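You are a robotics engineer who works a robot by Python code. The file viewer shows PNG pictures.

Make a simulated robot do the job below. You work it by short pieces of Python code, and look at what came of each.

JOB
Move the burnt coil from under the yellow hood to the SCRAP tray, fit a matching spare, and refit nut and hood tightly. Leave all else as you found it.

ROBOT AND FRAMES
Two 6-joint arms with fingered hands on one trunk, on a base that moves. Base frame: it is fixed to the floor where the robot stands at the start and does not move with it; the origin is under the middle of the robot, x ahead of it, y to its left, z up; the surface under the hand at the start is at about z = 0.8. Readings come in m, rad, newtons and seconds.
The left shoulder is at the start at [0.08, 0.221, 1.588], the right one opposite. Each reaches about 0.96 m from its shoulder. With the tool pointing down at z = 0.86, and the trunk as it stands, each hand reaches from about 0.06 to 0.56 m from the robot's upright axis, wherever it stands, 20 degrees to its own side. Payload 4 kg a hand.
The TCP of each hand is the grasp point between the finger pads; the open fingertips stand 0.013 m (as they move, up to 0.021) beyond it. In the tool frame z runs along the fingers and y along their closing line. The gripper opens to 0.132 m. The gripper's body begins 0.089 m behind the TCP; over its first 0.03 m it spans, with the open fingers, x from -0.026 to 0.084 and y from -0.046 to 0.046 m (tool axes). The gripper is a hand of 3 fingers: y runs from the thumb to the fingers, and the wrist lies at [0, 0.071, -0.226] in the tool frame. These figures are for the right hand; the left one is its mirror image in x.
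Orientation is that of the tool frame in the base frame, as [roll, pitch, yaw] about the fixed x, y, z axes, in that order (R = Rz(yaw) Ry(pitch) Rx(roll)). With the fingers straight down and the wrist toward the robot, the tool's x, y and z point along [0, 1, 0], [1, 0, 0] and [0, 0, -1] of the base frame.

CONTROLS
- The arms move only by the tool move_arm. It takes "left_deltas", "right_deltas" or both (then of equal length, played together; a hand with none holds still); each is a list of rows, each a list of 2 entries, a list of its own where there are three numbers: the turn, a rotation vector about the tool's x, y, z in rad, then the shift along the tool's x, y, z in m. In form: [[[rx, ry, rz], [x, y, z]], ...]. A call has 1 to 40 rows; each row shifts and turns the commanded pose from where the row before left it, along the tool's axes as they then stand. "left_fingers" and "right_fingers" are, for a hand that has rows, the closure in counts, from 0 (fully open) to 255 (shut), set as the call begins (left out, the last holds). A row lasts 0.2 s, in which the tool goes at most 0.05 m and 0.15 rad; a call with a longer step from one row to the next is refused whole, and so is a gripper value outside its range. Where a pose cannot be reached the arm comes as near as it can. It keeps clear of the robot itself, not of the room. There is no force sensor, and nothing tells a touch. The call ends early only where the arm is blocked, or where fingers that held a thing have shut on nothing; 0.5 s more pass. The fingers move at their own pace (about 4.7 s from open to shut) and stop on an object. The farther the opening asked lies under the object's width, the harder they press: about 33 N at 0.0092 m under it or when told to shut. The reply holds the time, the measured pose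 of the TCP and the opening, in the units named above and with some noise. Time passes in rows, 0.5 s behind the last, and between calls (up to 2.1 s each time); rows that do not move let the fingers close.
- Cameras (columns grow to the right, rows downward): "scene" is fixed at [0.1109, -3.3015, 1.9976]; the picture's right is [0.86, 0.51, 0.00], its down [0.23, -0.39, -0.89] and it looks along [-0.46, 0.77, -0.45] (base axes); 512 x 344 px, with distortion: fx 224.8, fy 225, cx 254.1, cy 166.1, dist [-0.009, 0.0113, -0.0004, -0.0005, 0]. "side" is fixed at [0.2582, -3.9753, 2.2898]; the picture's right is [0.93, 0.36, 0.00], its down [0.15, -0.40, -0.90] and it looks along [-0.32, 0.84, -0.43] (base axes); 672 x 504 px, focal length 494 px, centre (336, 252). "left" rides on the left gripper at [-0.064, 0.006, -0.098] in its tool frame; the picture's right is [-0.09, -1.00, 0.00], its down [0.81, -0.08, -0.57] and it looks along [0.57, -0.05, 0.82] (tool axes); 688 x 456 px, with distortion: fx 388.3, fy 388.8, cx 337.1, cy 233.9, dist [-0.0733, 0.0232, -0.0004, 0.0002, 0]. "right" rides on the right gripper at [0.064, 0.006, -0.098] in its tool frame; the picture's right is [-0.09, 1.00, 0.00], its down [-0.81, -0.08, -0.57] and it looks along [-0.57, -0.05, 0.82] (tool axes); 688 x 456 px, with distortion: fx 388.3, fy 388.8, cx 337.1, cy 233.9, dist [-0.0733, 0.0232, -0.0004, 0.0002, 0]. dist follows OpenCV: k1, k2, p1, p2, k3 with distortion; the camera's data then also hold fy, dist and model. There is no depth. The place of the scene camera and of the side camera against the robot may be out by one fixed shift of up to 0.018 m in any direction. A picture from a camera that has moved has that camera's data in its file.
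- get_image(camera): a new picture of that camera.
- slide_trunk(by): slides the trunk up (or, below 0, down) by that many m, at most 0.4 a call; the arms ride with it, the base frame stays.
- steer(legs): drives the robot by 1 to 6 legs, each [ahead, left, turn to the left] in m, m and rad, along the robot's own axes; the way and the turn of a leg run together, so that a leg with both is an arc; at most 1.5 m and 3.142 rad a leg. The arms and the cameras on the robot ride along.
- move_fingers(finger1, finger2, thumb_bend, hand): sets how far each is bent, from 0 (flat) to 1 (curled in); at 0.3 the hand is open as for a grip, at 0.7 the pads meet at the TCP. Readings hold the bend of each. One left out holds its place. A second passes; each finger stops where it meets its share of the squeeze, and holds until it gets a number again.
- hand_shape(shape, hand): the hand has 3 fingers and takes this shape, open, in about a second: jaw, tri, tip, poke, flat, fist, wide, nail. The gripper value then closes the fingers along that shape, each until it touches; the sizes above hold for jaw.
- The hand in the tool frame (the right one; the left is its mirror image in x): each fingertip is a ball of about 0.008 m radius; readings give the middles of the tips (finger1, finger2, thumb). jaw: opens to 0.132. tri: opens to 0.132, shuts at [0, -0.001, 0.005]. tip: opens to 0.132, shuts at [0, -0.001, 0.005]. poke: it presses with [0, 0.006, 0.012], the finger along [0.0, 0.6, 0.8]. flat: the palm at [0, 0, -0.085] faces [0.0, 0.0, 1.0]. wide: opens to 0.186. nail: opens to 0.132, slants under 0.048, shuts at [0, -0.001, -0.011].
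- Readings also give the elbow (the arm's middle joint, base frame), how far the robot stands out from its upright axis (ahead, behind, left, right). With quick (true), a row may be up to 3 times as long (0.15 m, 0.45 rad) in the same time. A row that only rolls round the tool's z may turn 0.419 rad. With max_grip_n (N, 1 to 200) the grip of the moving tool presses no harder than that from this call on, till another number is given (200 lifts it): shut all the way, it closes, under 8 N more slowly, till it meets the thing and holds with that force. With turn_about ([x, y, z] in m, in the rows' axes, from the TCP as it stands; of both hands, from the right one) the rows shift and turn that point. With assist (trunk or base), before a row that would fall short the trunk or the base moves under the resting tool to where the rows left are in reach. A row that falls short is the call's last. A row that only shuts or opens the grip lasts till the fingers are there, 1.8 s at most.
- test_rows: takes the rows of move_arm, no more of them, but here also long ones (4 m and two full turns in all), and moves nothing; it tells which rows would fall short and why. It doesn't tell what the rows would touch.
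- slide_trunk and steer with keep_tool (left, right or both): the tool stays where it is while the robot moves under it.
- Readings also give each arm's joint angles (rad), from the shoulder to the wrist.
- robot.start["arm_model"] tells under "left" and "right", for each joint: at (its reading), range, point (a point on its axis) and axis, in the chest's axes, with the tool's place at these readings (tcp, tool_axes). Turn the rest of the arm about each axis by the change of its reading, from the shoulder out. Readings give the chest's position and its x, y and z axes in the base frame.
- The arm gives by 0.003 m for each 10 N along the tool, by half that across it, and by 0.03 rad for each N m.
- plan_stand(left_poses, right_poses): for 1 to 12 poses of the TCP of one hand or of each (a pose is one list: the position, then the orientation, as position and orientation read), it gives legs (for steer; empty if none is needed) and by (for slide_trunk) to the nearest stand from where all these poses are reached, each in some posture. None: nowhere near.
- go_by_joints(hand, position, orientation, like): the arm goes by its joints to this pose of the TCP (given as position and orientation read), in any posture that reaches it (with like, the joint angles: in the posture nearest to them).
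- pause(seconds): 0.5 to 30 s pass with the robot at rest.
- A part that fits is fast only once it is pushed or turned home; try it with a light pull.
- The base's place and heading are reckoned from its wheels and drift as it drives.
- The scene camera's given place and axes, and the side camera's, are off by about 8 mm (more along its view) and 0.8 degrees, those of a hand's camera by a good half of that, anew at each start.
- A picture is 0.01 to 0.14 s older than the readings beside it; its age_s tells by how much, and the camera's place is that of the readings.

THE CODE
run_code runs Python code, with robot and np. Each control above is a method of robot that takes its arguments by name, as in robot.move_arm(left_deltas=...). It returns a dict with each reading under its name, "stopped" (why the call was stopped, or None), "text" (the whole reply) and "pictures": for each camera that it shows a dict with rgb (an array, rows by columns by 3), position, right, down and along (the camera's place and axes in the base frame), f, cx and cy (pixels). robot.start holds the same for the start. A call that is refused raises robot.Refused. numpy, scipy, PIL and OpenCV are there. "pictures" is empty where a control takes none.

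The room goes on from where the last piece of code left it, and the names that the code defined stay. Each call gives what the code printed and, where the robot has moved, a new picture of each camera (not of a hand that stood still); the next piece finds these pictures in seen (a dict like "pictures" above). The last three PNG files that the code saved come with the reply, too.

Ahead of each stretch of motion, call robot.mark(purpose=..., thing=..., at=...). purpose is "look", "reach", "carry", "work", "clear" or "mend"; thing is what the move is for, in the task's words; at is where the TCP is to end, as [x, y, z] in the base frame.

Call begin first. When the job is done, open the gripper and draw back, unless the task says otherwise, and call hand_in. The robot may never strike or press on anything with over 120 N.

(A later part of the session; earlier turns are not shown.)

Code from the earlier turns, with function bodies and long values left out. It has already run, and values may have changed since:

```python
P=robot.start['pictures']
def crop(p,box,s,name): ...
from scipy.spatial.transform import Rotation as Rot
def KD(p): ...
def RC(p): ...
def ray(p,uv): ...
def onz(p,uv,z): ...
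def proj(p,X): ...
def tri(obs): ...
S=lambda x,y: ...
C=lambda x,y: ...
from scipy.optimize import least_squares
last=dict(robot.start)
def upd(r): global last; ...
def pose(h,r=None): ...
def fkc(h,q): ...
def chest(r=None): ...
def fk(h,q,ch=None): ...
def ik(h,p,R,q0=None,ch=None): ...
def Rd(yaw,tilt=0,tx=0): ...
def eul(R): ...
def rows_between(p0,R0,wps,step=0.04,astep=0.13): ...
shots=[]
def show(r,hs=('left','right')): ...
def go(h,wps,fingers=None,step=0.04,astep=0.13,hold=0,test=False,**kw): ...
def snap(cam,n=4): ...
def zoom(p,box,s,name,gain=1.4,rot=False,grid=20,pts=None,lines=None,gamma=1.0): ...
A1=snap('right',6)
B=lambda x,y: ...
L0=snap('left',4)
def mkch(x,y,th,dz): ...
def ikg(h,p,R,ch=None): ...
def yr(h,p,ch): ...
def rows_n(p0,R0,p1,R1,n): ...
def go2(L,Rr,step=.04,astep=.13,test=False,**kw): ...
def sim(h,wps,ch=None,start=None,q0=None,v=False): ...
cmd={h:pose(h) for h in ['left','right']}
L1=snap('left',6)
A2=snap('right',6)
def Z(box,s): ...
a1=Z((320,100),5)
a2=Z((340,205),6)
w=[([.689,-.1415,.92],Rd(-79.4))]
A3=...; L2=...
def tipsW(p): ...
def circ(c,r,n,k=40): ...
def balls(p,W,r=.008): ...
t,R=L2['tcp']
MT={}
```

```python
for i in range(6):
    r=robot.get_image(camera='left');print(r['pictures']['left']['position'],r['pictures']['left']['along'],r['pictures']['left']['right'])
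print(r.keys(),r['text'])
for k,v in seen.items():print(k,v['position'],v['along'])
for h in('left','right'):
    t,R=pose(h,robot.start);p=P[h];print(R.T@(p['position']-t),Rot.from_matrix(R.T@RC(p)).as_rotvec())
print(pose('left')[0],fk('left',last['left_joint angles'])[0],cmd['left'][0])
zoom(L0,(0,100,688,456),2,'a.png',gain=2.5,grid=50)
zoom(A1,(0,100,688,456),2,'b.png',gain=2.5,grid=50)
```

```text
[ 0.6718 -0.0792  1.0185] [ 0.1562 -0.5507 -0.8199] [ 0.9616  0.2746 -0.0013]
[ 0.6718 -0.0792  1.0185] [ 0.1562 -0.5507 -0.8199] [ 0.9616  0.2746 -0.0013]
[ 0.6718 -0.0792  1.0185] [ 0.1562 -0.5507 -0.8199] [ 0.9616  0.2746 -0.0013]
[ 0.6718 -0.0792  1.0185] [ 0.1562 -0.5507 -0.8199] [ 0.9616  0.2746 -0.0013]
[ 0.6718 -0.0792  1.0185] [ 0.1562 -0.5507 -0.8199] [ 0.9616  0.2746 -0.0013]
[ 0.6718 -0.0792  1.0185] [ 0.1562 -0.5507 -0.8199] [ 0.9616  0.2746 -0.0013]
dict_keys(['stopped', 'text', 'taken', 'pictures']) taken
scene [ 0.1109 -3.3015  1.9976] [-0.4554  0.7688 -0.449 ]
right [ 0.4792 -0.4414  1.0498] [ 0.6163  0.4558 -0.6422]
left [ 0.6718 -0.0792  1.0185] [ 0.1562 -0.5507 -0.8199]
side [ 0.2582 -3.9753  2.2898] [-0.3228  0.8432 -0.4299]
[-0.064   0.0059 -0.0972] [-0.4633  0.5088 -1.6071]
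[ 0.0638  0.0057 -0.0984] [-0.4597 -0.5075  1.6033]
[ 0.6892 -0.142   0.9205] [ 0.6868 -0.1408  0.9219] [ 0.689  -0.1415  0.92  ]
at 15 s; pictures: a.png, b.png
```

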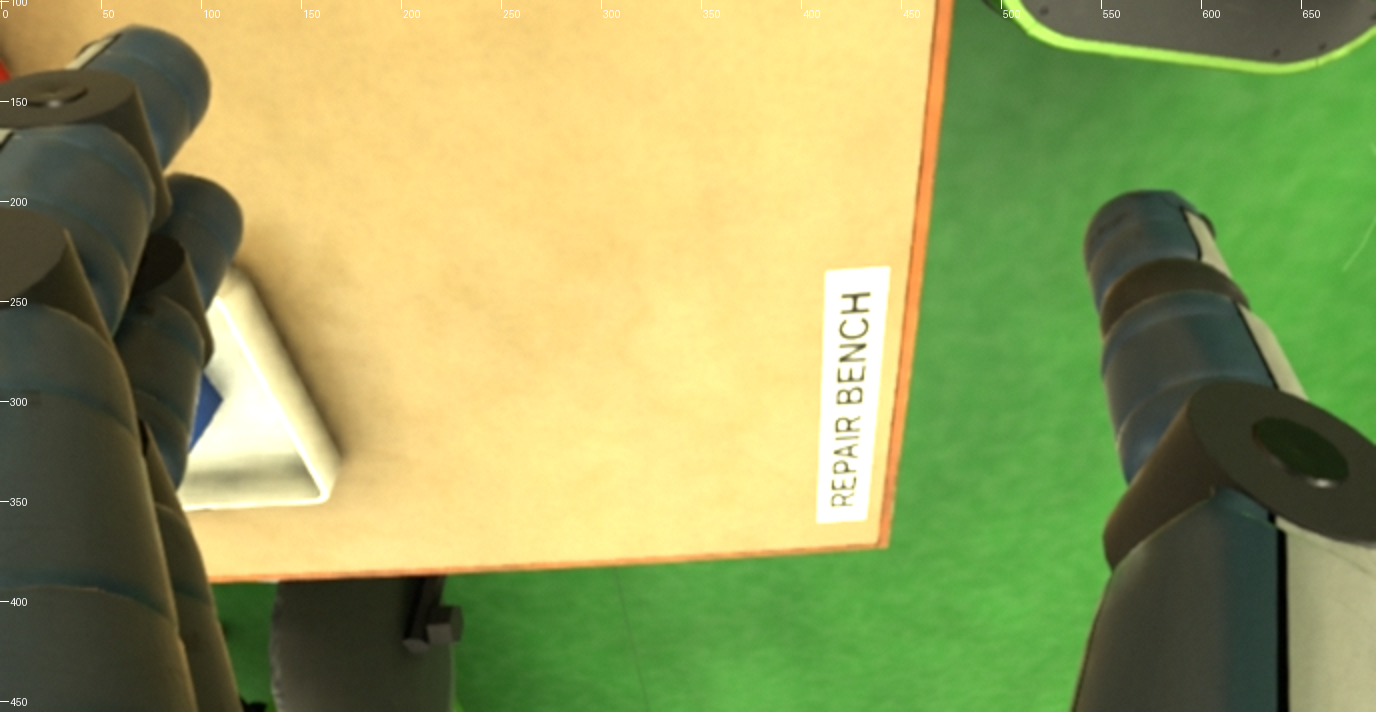

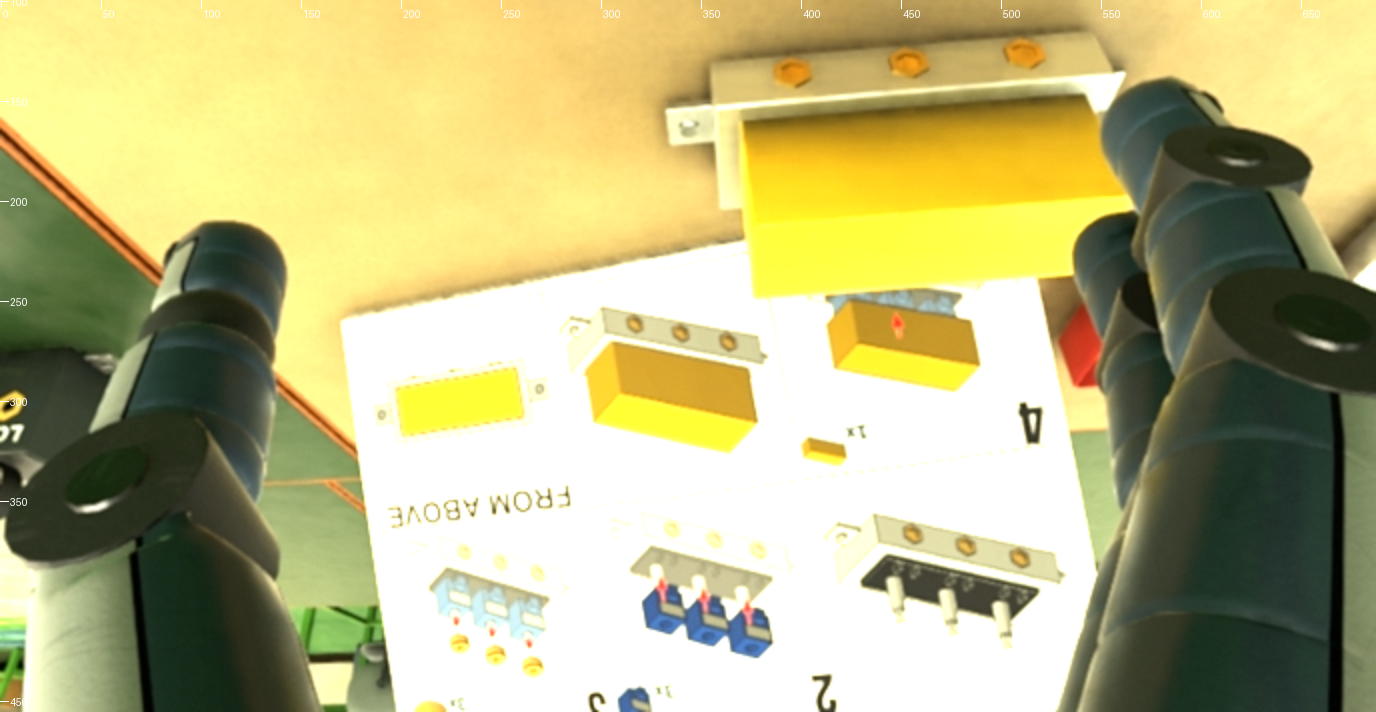

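```python
def snap(cam,n=5):
    ims=[]
    for i in range(n):
        r=robot.get_image(camera=cam);p=r['pictures'][cam];ims.append(p['rgb'].astype(float))
    p=dict(p);p['rgbf']=np.mean(ims,0);p['rgb']=p['rgbf'].round().astype(np.uint8);p['h']=cam
    if cam in('left','right'):
        p['tcp']=pose(cam);p['tips']=np.array(last[cam+'_fingertips']);p['cmd']=cmd[cam];p['state']={k:v for k,v in last.items() if k not in('pictures','arm_model')}
    shots.append(p);return p
HG=np.array([.687,-.1420,.868]);RH=Rd(-79.4)
r=go('left',[(HG,RH)],step=.02)
r=go('left',[],fingers=255,hold=1)
print(last['left_fingertips'])
L3=snap('left');A4=snap('right')
zoom(A4,(340,205,600,456),4,'b.png')
```

```text
t 16.5 stopped None
left [0.6876, -0.1414, 0.869] [179.9   0.3 -79.4] w 0.082 bend [0.45, 0.45, 0.45] q [-0.693, 0.478, 0.0, 0.976, -0.607, -1.052, -2.065]
t 18.9 stopped None
left [0.6874, -0.1419, 0.8679] [179.7   0.2 -79.4] w 0.0494 bend [0.55, 0.55, 0.55] q [-0.691, 0.48, 0.0, 0.972, -0.604, -1.051, -2.066]
[[-0.0118, 0.0328, 0.0048], [0.0116, 0.0331, 0.0049], [-0.0001, -0.0312, 0.0031]]
at 19 s; pictures: scene, left, side, b.png
```

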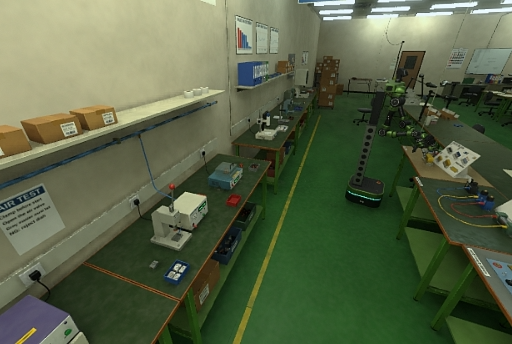

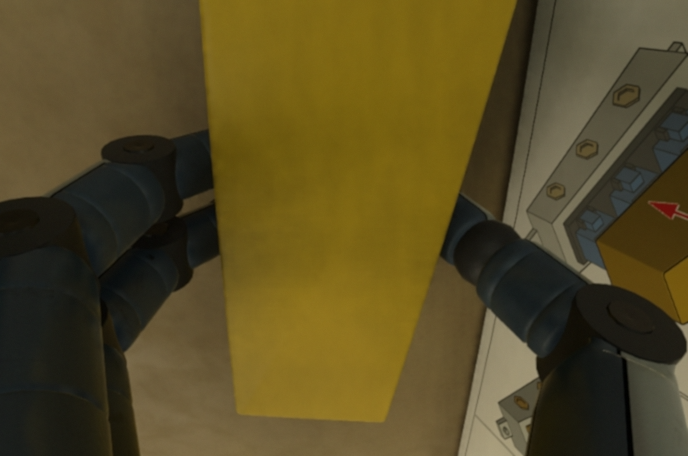

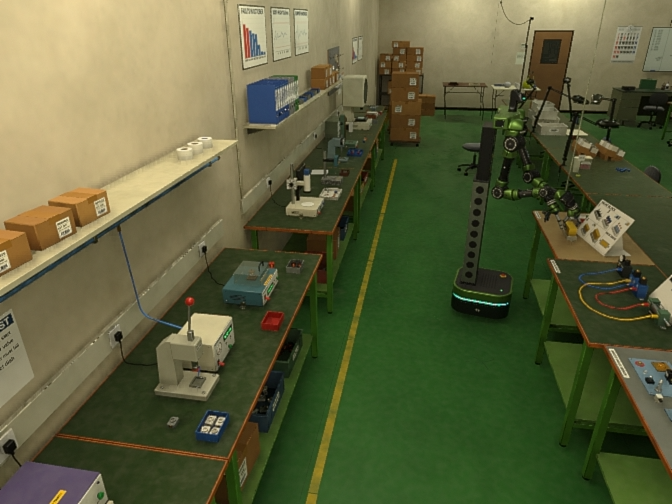

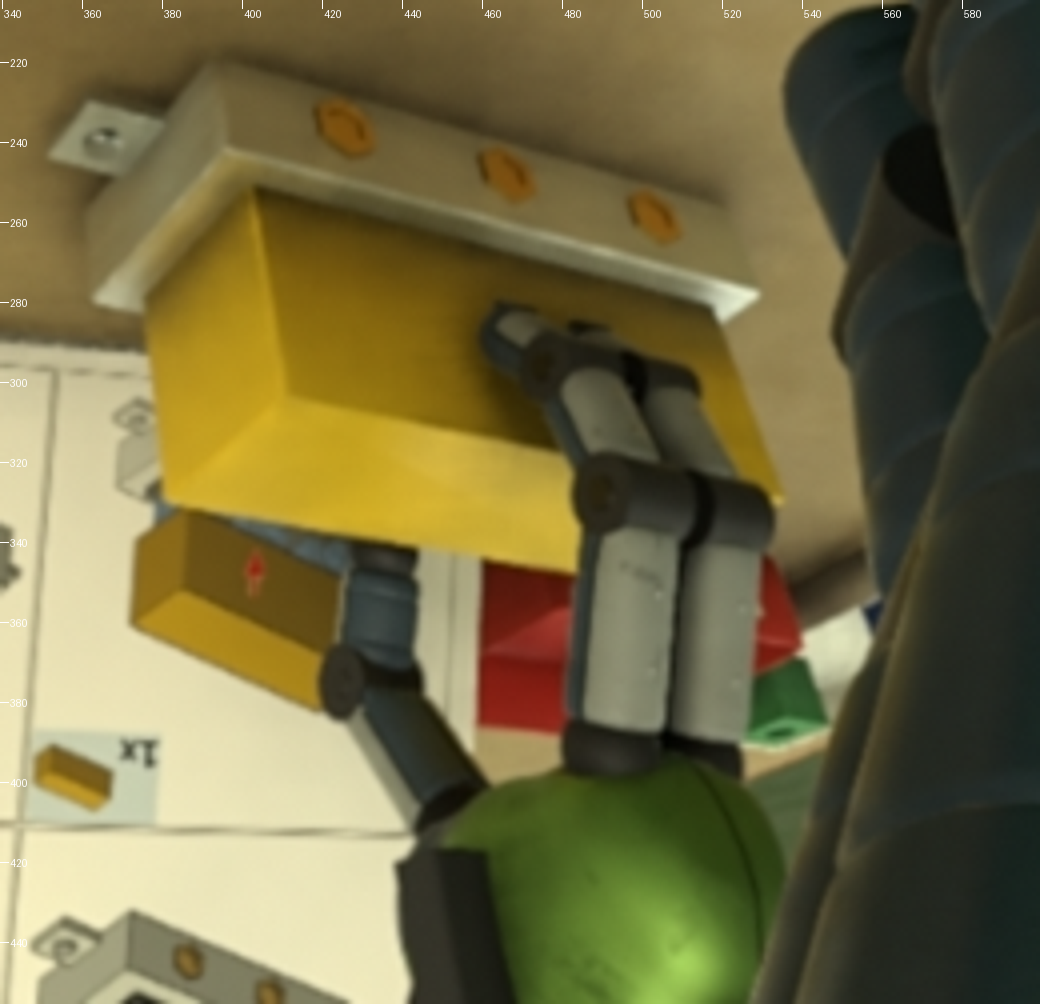

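```python
UP=np.array([0,0,1.])
robot.mark(purpose='work',thing='pull the yellow hood off',at=(HG+.02*UP).tolist())
r=go('left',[(HG+.02*UP,RH)],step=.004)
print(last['left_fingertips'])
L4=snap('left');A5=snap('right')
zoom(A5,(340,205,600,456),4,'b.png')
```

```text
t 20.3 stopped None
left [0.6874, -0.1434, 0.8879] [179.8   0.2 -79.5] w 0.0493 bend [0.55, 0.55, 0.55] q [-0.695, 0.466, 0.0, 1.056, -0.588, -1.108, -2.107]
[[-0.0118, 0.0328, 0.0048], [0.0116, 0.0331, 0.0049], [-0.0001, -0.0312, 0.0031]]
at 20 s; pictures: scene, left, side, b.png
```

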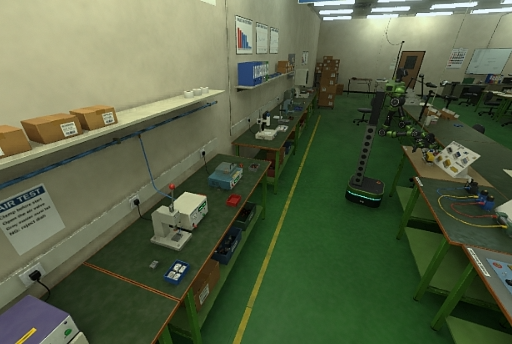

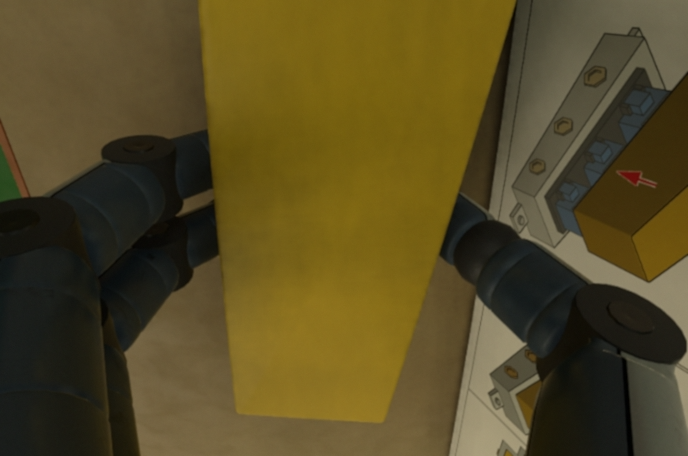

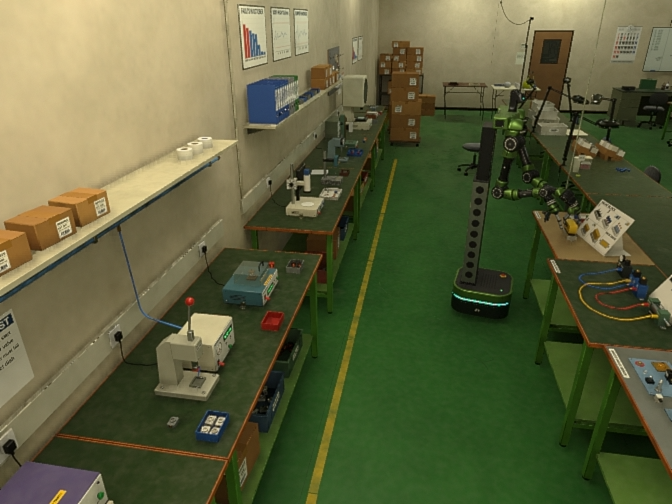

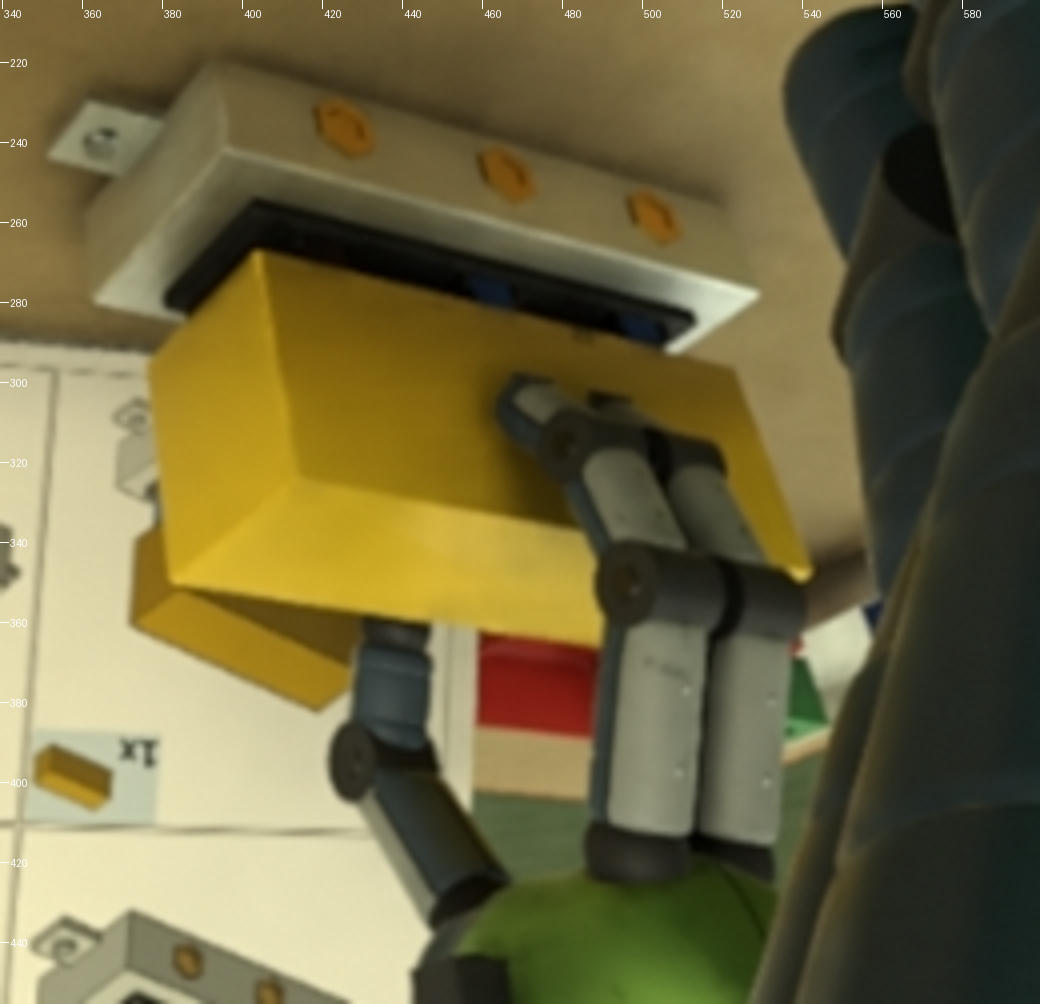

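```python
HP=np.array([.565,.07,.8395])
w=[(HG+.072*UP,RH,.015),(HG+np.array([-.03,.03,.078]),RH),(HP+np.array([.005,-.02,.05]),RH),(HP+.012*UP,RH,.025),(HP,RH,.004)]
sim('left',w)
robot.mark(purpose='carry',thing='yellow hood to the free bench',at=HP.tolist())
r=go('left',w)
L5=snap('left');A6=snap('right',8)
zoom(A6,(340,205,560,400),6,'b.png',gain=1.7)
```

```text
n 16 maxerr 0.0 min [-0.69 -0.14  0.    1.09 -0.58 -1.3  -2.41] max [-0.43  0.47  0.    1.81 -0.44 -0.99 -2.13]
t 24.5 stopped None
left [0.5649, 0.069, 0.8401] [179.8   0.2 -79.4] w 0.0493 bend [0.55, 0.55, 0.55] q [-0.433, -0.143, 0.0, 1.691, -0.461, -1.0, -2.382]
at 24 s; pictures: scene, left, side, b.png
```

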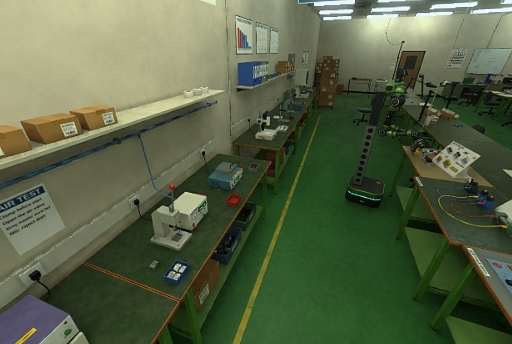

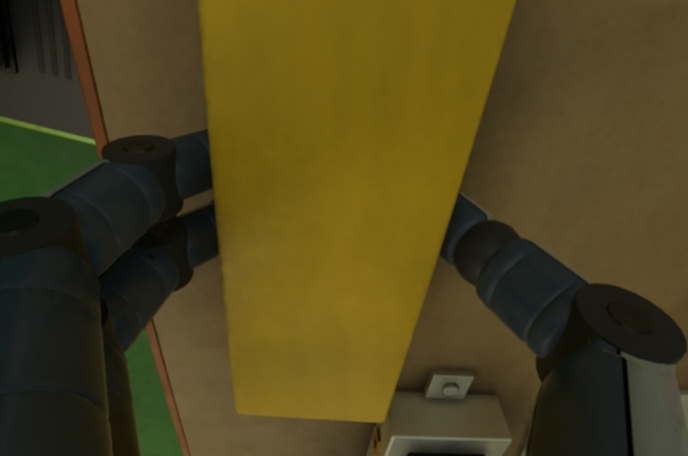

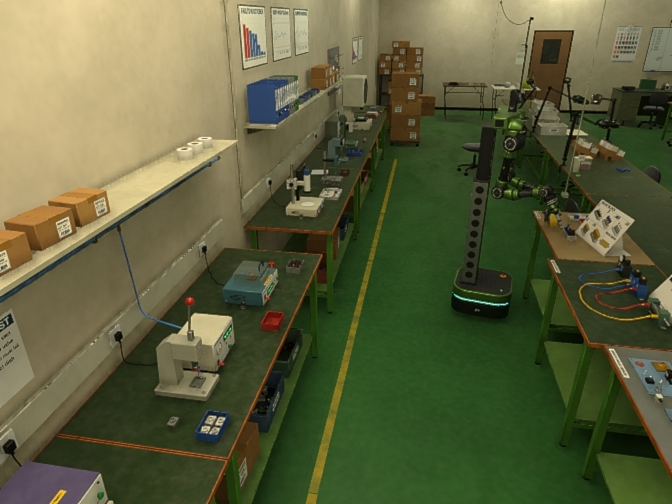

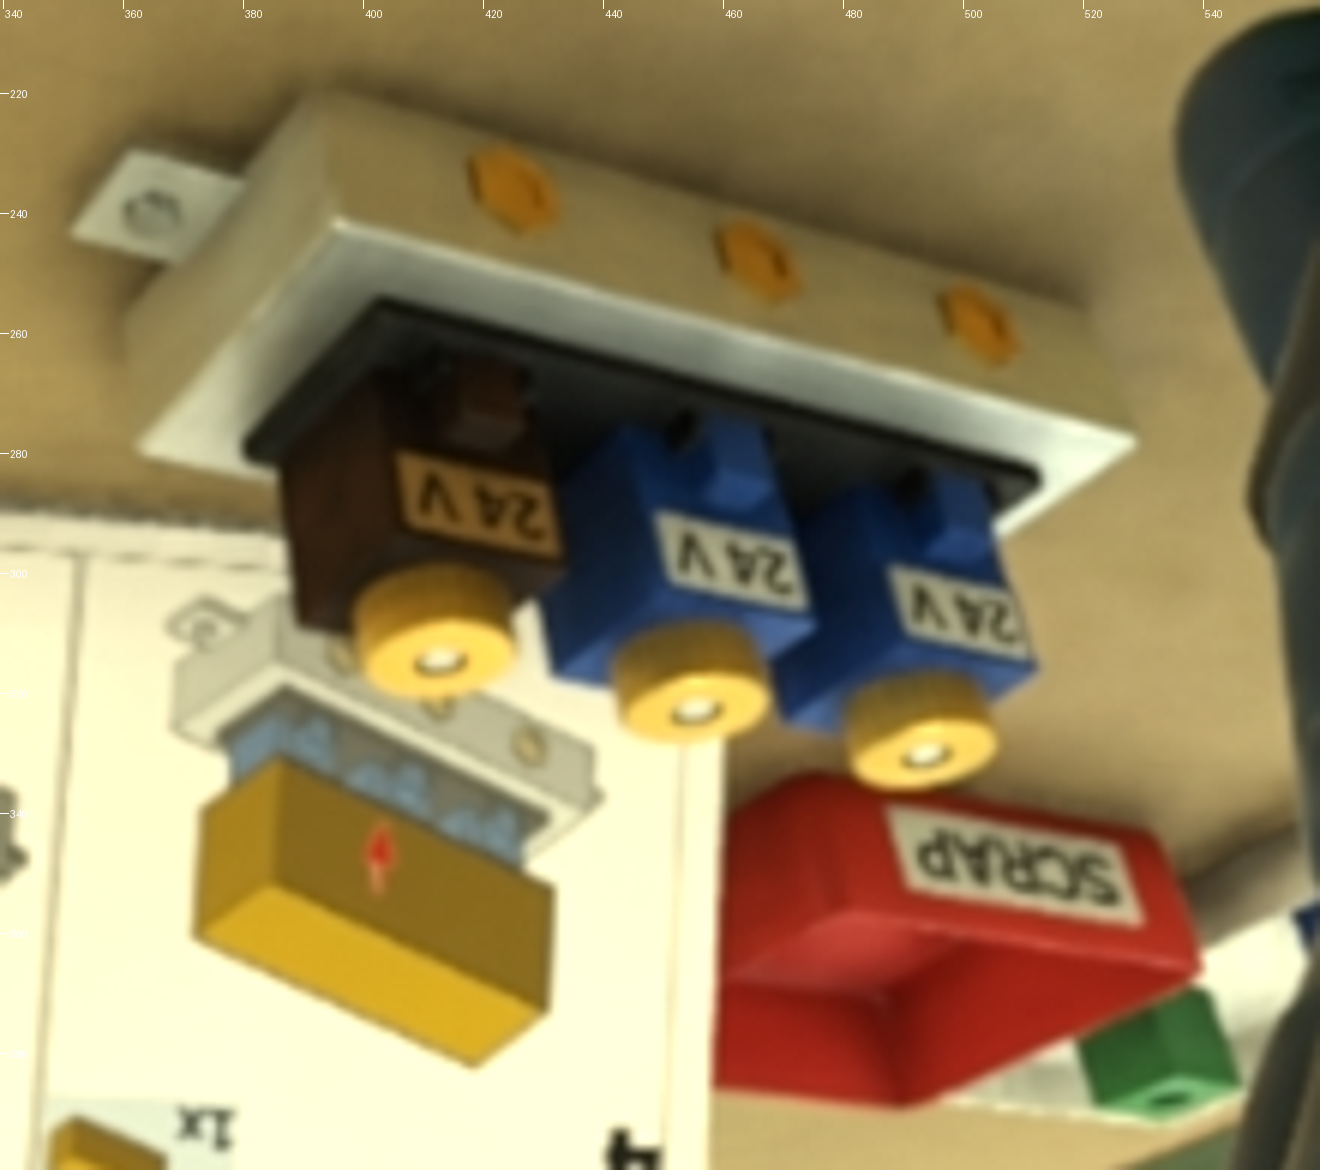

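```python
for z in(.875,.88):print([onz(A6,a2(*u),z) for u in [(439,657),(695,706),(924,752)]])
robot.mark(purpose='clear',thing='yellow hood',at=(HP+.06*UP).tolist())
r=go('left',[],fingers=115,hold=1)
r=go('left',[(HP+.06*UP,RH)],step=.025)
L6=snap('left')
L=[([.63,.02,.95],Rd(-76,8))];Rr=[([.665,-.225,.93],Rd(190,-5))]
t=go2(L,Rr,test=True)
if 'every row is in reach' in t['text']:
    robot.mark(purpose='reach',thing='nut of the burnt coil',at=[.701,-.187,.882])
    r=go2(L,Rr,right_fingers=110)
    L7=snap('left',8);A7=snap('right',8)
    zoom(L6,(0,0,688,456),1.5,'c.png',grid=50)
```

```text
[array([ 0.7059, -0.1872,  0.875 ]), array([ 0.696 , -0.1378,  0.875 ]), array([ 0.6869, -0.0881,  0.875 ])]
[array([ 0.6994, -0.1944,  0.88  ]), array([ 0.6898, -0.1464,  0.88  ]), array([ 0.681 , -0.0981,  0.88  ])]
t 25.6 stopped None
left [0.5654, 0.0695, 0.8396] [179.8   0.2 -79.5] w 0.0716 bend [0.48, 0.48, 0.48] q [-0.431, -0.143, 0.0, 1.689, -0.459, -0.998, -2.384]
t 26.8 stopped None
left [0.5649, 0.0671, 0.8982] [179.8   0.1 -79.4] w 0.0721 bend [0.48, 0.48, 0.48] q [-0.435, -0.152, 0.0, 1.873, -0.421, -1.155, -2.464]
every row is in reach
left fingertips at the last pose, as now bent (base frame): [[0.585, 0.019, 0.943], [0.591, -0.004, 0.946], [0.674, 0.029, 0.945]]
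right fingertips at the last pose, as now bent (base frame): [[0.642, -0.154, 0.923], [0.666, -0.15, 0.925], [0.679, -0.299, 0.925]]
t 29.3 stopped None
left [0.6316, 0.0202, 0.9494] [179.7  -8.  -76. ] w 0.0721 bend [0.48, 0.48, 0.48] q [-0.419, 0.028, 0.0, 1.827, -0.335, -1.229, -2.417]
right [0.6678, -0.2233, 0.9294] [-179.9    5.2 -170. ] w 0.0746 bend [0.48, 0.48, 0.47] q [-0.211, 0.166, 0.0, 1.606, -0.707, -1.677, -1.611]
at 29 s; pictures: scene, right, left, side, c.png
```

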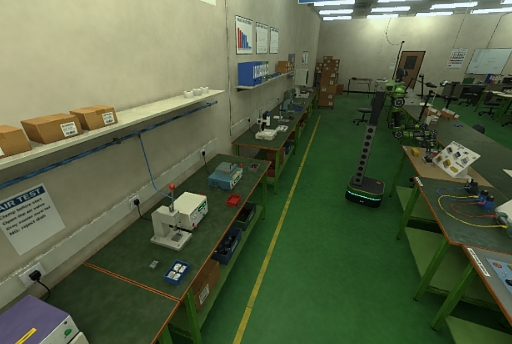

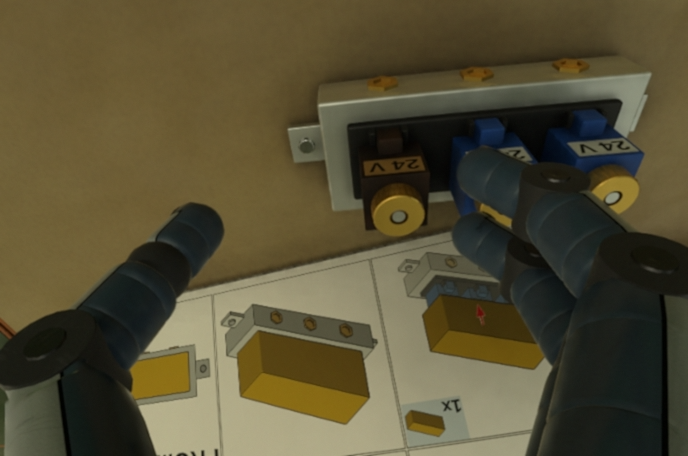

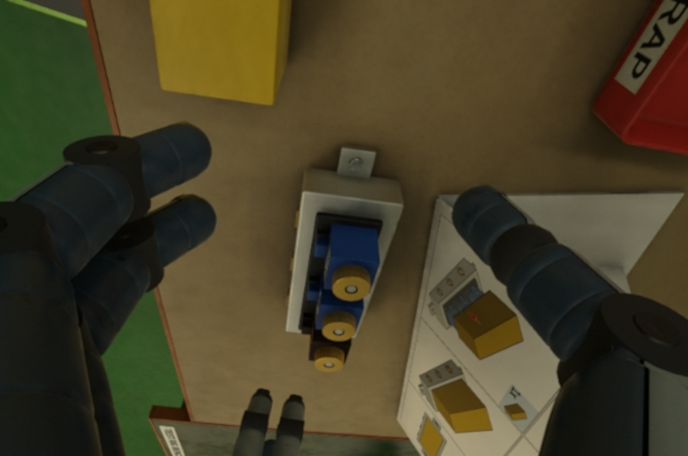

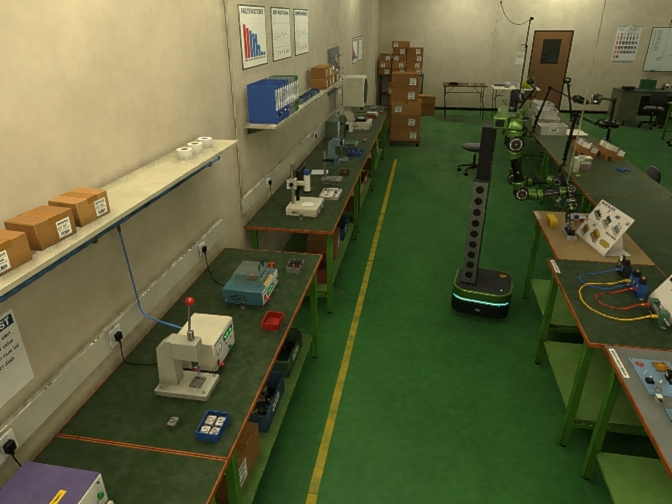

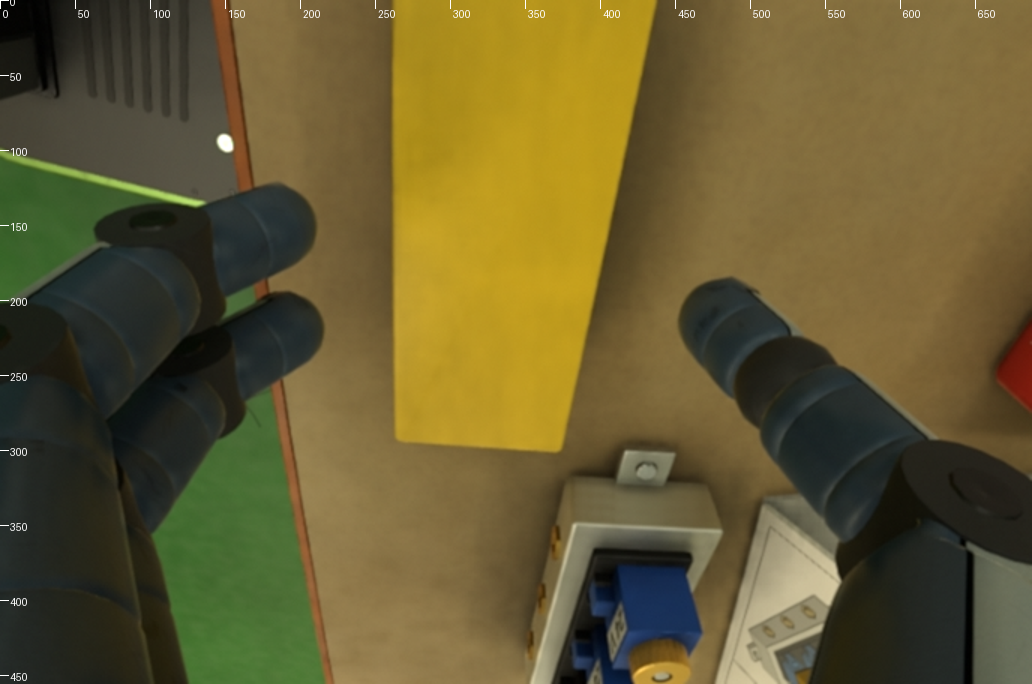

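```python
zoom(A7,(275,65,455,250),7,'a.png',gain=1.9,gamma=.8)
zoom(A7,(480,45,670,225),6,'b.png',gain=1.9,gamma=.8)
zoom(L7,(260,135,440,385),5,'c.png',gain=1.9,gamma=.8)
```

```text
at 29 s; pictures: a.png, b.png, c.png
```

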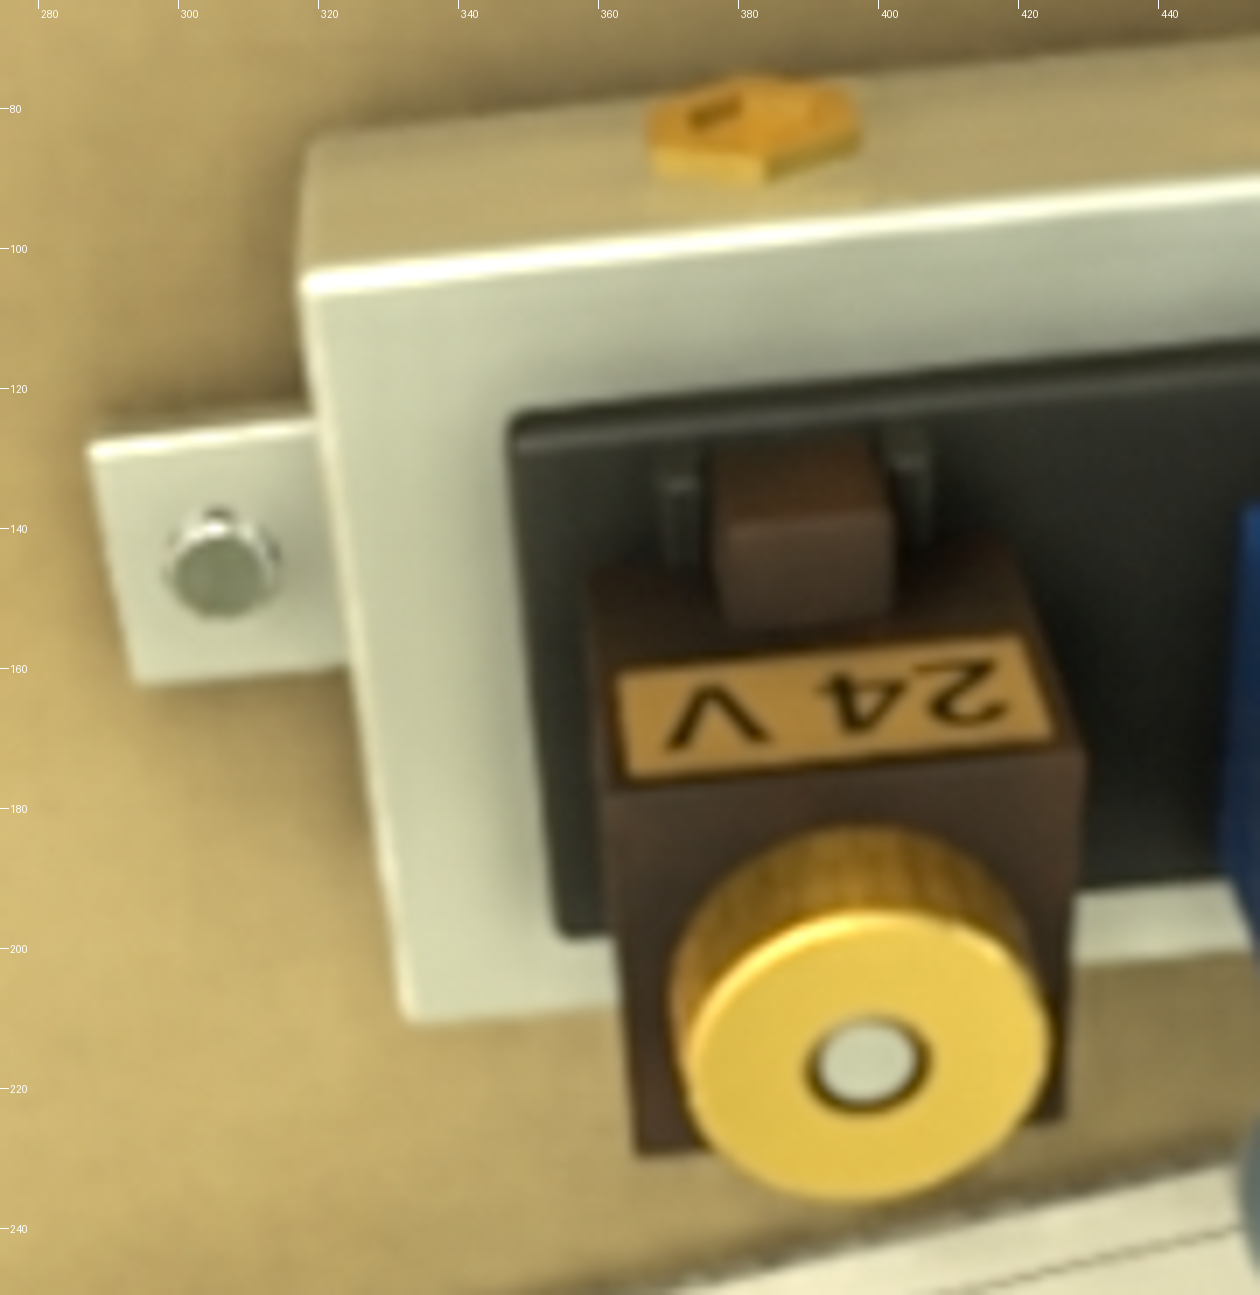

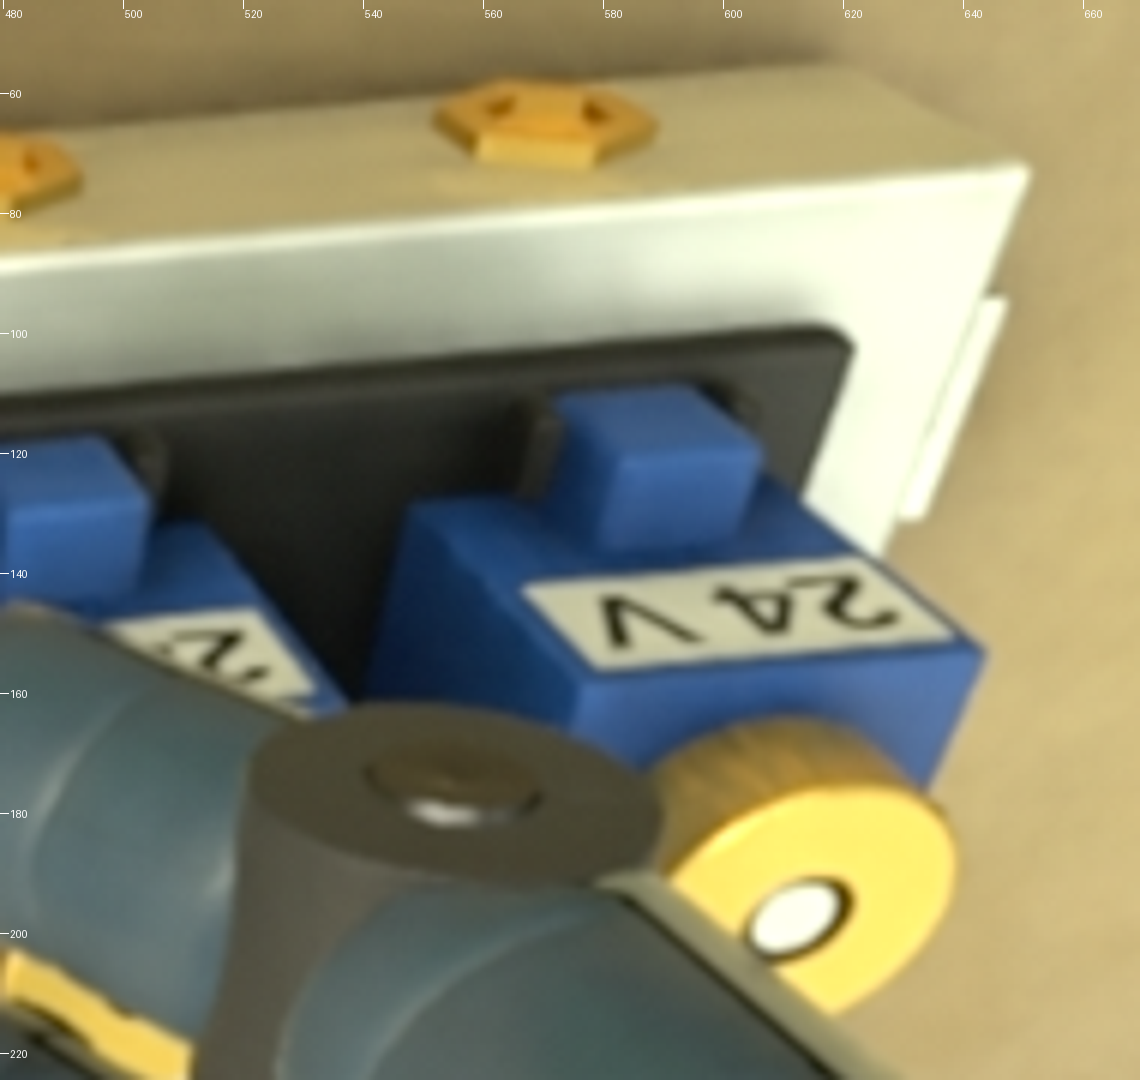

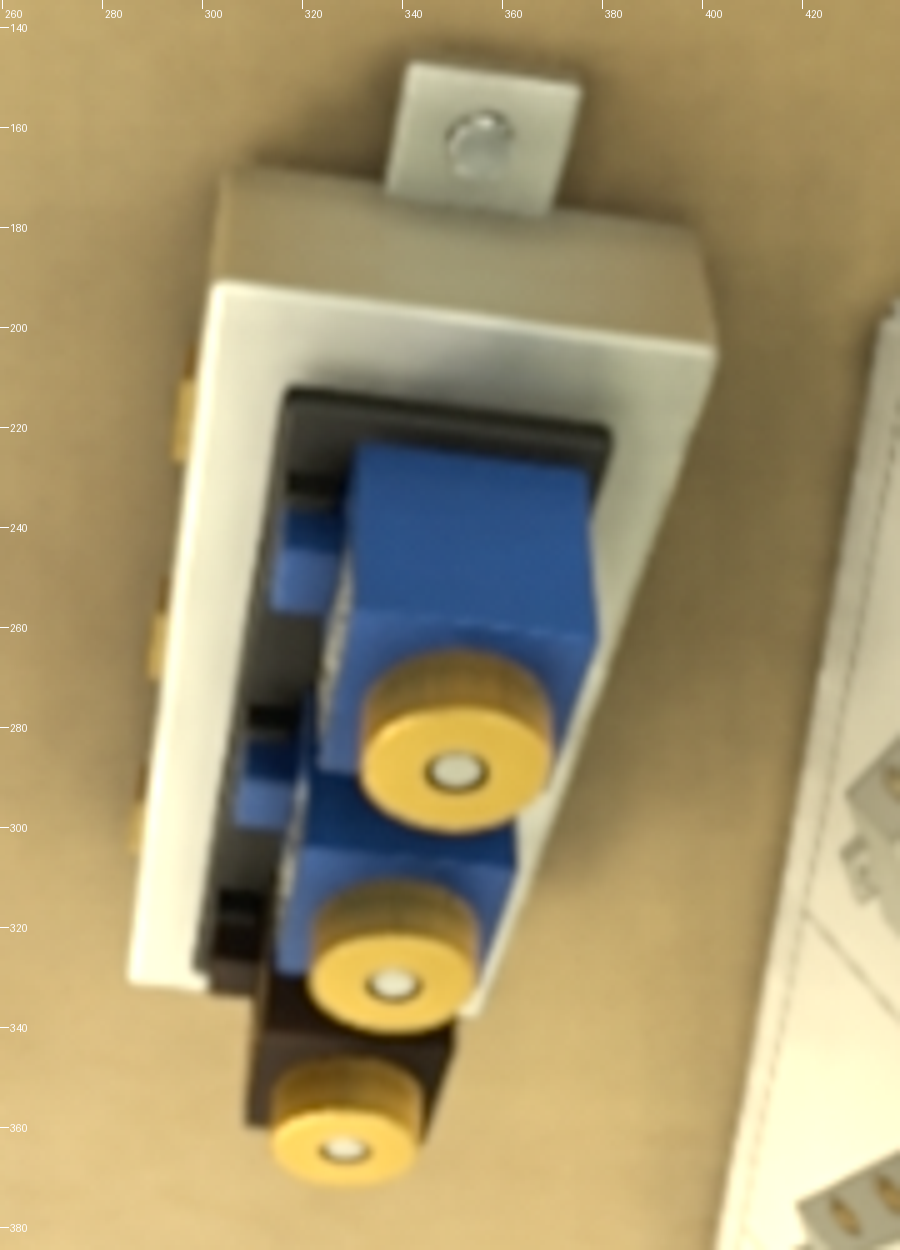

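```python
a7=Z((275,65),7);a7b=Z((480,45),6);l7=Z((260,135),5);l6=Z((0,0),1.5)
for p,h in ((A1,'right'),(A2,'right'),(A3,'right'),(L0,'left'),(L1,'left'),(L2,'left')):p['h']=h
G0=dict(cx=.688,cy=-.142,th=np.radians(100.8),z0=.8,a=.084,b=.034,zm=.828,s=.048,vs=.004,zn=.878,c=.016,zc=.866,ha=.075,hb=.026,zh=.887,ta=.105,tb=.011,tz=.804,ba=.096,bz=.807)
def MW(G,u,v,z): th=G['th'];return np.array([G['cx']+u*np.cos(th)+v*np.sin(th),G['cy']+u*np.sin(th)-v*np.cos(th),z])
man=lambda i,j:(lambda G:MW(G,i*G['a'],j*G['b'],G['zm']))
manb=lambda i,j:(lambda G:MW(G,i*G['a'],j*G['b'],G['z0']))
nut=lambda k:(lambda G:MW(G,k*G['s'],G['vs'],G['zn']))
coil=lambda k,i,j:(lambda G:MW(G,k*G['s']+i*G['c'],G['vs']+j*G['c'],G['zc']))
hood=lambda i,j:(lambda G:MW(G,i*G['ha'],j*G['hb'],G['zh']))
tab=lambda i,j:(lambda G:MW(G,i*G['ta'],j*G['tb'],G['tz']))
bolt=lambda i:(lambda G:MW(G,i*G['ba'],0,G['bz']))
OBS=[]
def add(p,z,items,sg=.5):
    for f,u in items:OBS.append((p,f,np.array(z(*u)),sg))
I=lambda x,y:(x,y)
add(A1,a1,[(man(-1,-1),(187,267)),(man(1,-1),(1183,185)),(man(-1,1),(202,521)),(hood(-1,-1),(285,562)),(hood(-1,1),(282,746)),(tab(-1,-1),(66,272)),(tab(-1,1),(76,362)),(bolt(-1),(122,325)),(manb(-1,-1),(178,160)),(manb(1,-1),(1125,78))])
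add(A2,a2,[(hood(-1,-1),(427,590)),(hood(-1,1),(245,748)),(hood(1,1),(962,873)),(hood(1,-1),(1172,747)),(man(-1,-1),(338,220)),(man(1,-1),(1138,437)),(man(-1,1),(135,447))])
add(A6,a2,[(man(-1,-1),(338,221)),(man(1,-1),(1139,439)),(man(-1,1),(136,449)),(nut(-1),(439,659)),(nut(0),(695,708)),(nut(1),(924,754)),(tab(-1,-1),(130,149)),(tab(-1,1),(71,234)),(bolt(-1),(153,215)),(coil(0,1,-1),(815,622)),(coil(1,1,-1),(1040,668)),(coil(0,-1,1),(553,680))])
add(A7,a7,[(man(-1,-1),(299,280)),(man(-1,1),(403,1024)),(nut(-1),(867,1063)),(tab(-1,-1),(87,447)),(tab(-1,1),(133,686)),(bolt(-1),(222,577)),(coil(-1,-1,-1),(605,795)),(coil(-1,1,-1),(1087,752)),(coil(-1,-1,1),(636,1159)),(coil(-1,1,1),(1063,1120))])
add(A7,a7b,[(man(1,-1),(1033,165)),(nut(1),(797,920)),(coil(1,1,-1),(988,650)),(coil(1,-1,-1),(588,685)),(tab(1,-1),(1008,297)),(tab(1,1),(921,520))])
add(L7,l7,[(man(1,-1),(212,283)),(man(1,1),(718,349)),(man(-1,-1),(128,982)),(man(-1,1),(478,1018)),(nut(1),(456,771)),(nut(0),(393,984)),(nut(-1),(344,1149)),(tab(1,-1),(409,63)),(tab(1,1),(582,86)),(bolt(1),(481,152)),(coil(1,1,1),(598,637)),(coil(-1,-1,-1),(246,1125))])
add(L6,l6,[(man(1,-1),(572,522)),(man(1,1),(722,531)),(nut(1),(661,677)),(tab(1,-1),(623,450)),(tab(1,1),(676,452)),(bolt(1),(646,471))],.8)
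add(L2,I,[(hood(-1,-1),(256,305.5)),(hood(-1,1),(369.5,314))],.8)
add(L3,I,[(hood(-1,-1),(236,414)),(hood(-1,1),(384.5,422.5))],1.2)
TIPOBS=[(L2,0,(162,148)),(L2,1,(174,217)),(L2,2,(495,213)),(A1,0,(580,166)),(A1,1,(561,230)),(A1,2,(113,235))]
def cc(p,c):
    q=dict(p);R=RC(p);U,_,V=np.linalg.svd(R);R=U@V
    q['position']=np.array(p['position'])+R@c[:3];R2=R@Rot.from_rotvec(c[3:]).as_matrix();q['right'],q['down'],q['along']=R2.T;return q
def toolcam(h,c):
    t={'left':[-.064,.006,-.098],'right':[.064,.006,-.098]}[h];q=dict(P[h]);q['position']=np.array(t);q['right'],q['down'],q['along']=MT[h][1].T;return cc(q,c)
def BA(verbose=True):
    global G,CAM,SH
    keys=list(G0);ps=[]
    for o in OBS:
        if not any(o[0] is p for p in ps):ps.append(o[0])
    ix=[[i for i,p in enumerate(ps) if p is o[0]][0] for o in OBS];n=len(keys)
    def un(x): return dict(zip(keys,x[:n])),{'left':x[n:n+6],'right':x[n+6:n+12]},x[n+12:].reshape(-1,6)
    def f(x):
        G,C_,D=un(x);qs=[cc(p,C_[p['h']]+D[i]) for i,p in enumerate(ps)]
        res=[(proj(qs[i],o[1](G))[0]-o[2])/o[3] for i,o in zip(ix,OBS)]
        res+=[(proj(toolcam(p['h'],C_[p['h']]),p['tips'][k])[0]-u)/3 for p,k,u in TIPOBS]
        res+=[C_[h]/np.r_[[.004]*3,[.007]*3] for h in C_]
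        res+=[D[i]/(np.r_[[.002]*3,[.003]*3] if p is A1 else np.r_[[.0005]*3,[.0015]*3]) for i,p in enumerate(ps)]
        res+=[(x[:n]-x0[:n])/.1]
        return np.concatenate(res)
    x0=np.r_[[G0[k] for k in keys],np.zeros(12+6*len(ps))]
    s=least_squares(f,x0,loss='soft_l1',f_scale=2,x_scale=.001);G,CAM,D=un(s.x);SH={id(p):D[i] for i,p in enumerate(ps)}
    sd=np.sqrt(np.diag(np.linalg.inv(s.jac.T@s.jac)))
    if verbose:
        print({k:(round(G[k],4),round(sd[i],4)) for i,k in enumerate(keys)},np.degrees(G['th']));print(CAM,sd[n:n+12]);print(D*1000)
        rr=s.fun[:2*len(OBS)].reshape(-1,2);print('rms',rr.std(),[(i,rr[i].round(1)) for i in range(len(rr)) if abs(rr[i]).max()>2]);print('tips',s.fun[2*len(OBS):2*len(OBS)+2*len(TIPOBS)].round(1)*3)
def cal(p): return cc(p,CAM[p['h']]+SH.get(id(p),0))
BA();print(nut(-1)(G))
q=cal(A7);N=nut(-1)(G)
zoom(A7,(340,150,455,250),10,'a.png',gain=1.9,gamma=.8,lines=[proj(q,circ(N,.012,UP)),proj(q,circ(N-.012*UP,.012,UP)),proj(q,circ(N,.004,UP))])
```

```text
{'cx': (np.float64(0.6869), np.float64(0.0006)), 'cy': (np.float64(-0.1431), np.float64(0.0006)), 'th': (np.float64(1.7617), np.float64(0.0024)), 'z0': (np.float64(0.8013), np.float64(0.0009)), 'a': (np.float64(0.0845), np.float64(0.0002)), 'b': (np.float64(0.0342), np.float64(0.0001)), 'zm': (np.float64(0.829), np.float64(0.0007)), 's': (np.float64(0.05), np.float64(0.0002)), 'vs': (np.float64(0.0041), np.float64(0.0002)), 'zn': (np.float64(0.8784), np.float64(0.0007)), 'c': (np.float64(0.0157), np.float64(0.0001)), 'zc': (np.float64(0.8672), np.float64(0.0007)), 'ha': (np.float64(0.0739), np.float64(0.0003)), 'hb': (np.float64(0.0265), np.float64(0.0002)), 'zh': (np.float64(0.8878), np.float64(0.0007)), 'ta': (np.float64(0.1068), np.float64(0.0003)), 'tb': (np.float64(0.0119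), np.float64(0.0001)), 'tz': (np.float64(0.8042), np.float64(0.0008)), 'ba': (np.float64(0.0967), np.float64(0.0003)), 'bz': (np.float64(0.8072), np.float64(0.0008))} 100.93595731924435
{'left': array([-0.0002,  0.0031,  0.0056, -0.0027,  0.0101, -0.0064]), 'right': array([-0.0002, -0.0009, -0.0023, -0.0001,  0.0024, -0.0002])} [0.0007 0.0006 0.0009 0.0028 0.0032 0.0029 0.0007 0.0006 0.0008 0.0022 0.0022 0.0019]
[[-0.6507  0.9415  0.585  -0.9836 -0.0084  0.1287]
 [-0.0992  0.1401 -0.0883 -0.3672 -0.3147  0.1386]
 [-0.098  -0.1593 -0.1635  0.3524 -0.0446 -0.3251]
 [ 0.486   0.0843  0.0344  0.1299  0.7688  0.439 ]
 [-0.1466 -0.2257 -0.0657  0.3009 -0.1423 -0.1676]
 [ 0.4905  0.2678  0.0557 -0.5154  0.9806 -0.1665]
 [ 0.0386  0.0567  0.0513 -0.0664  0.0405 -0.1526]
 [-0.459  -0.1249  0.1471  0.2441 -0.5405  0.2497]]
rms 0.5691722002666206 [(12, array([-2.3, -0.3]))]
tips [ 1.5 -0.6 -3.3  1.8  2.1 -0.3 -1.5 -2.1 -1.5 -0.9  0.6  1.5]
[ 0.7004 -0.1914  0.8784]
at 29 s; pictures: a.png
```

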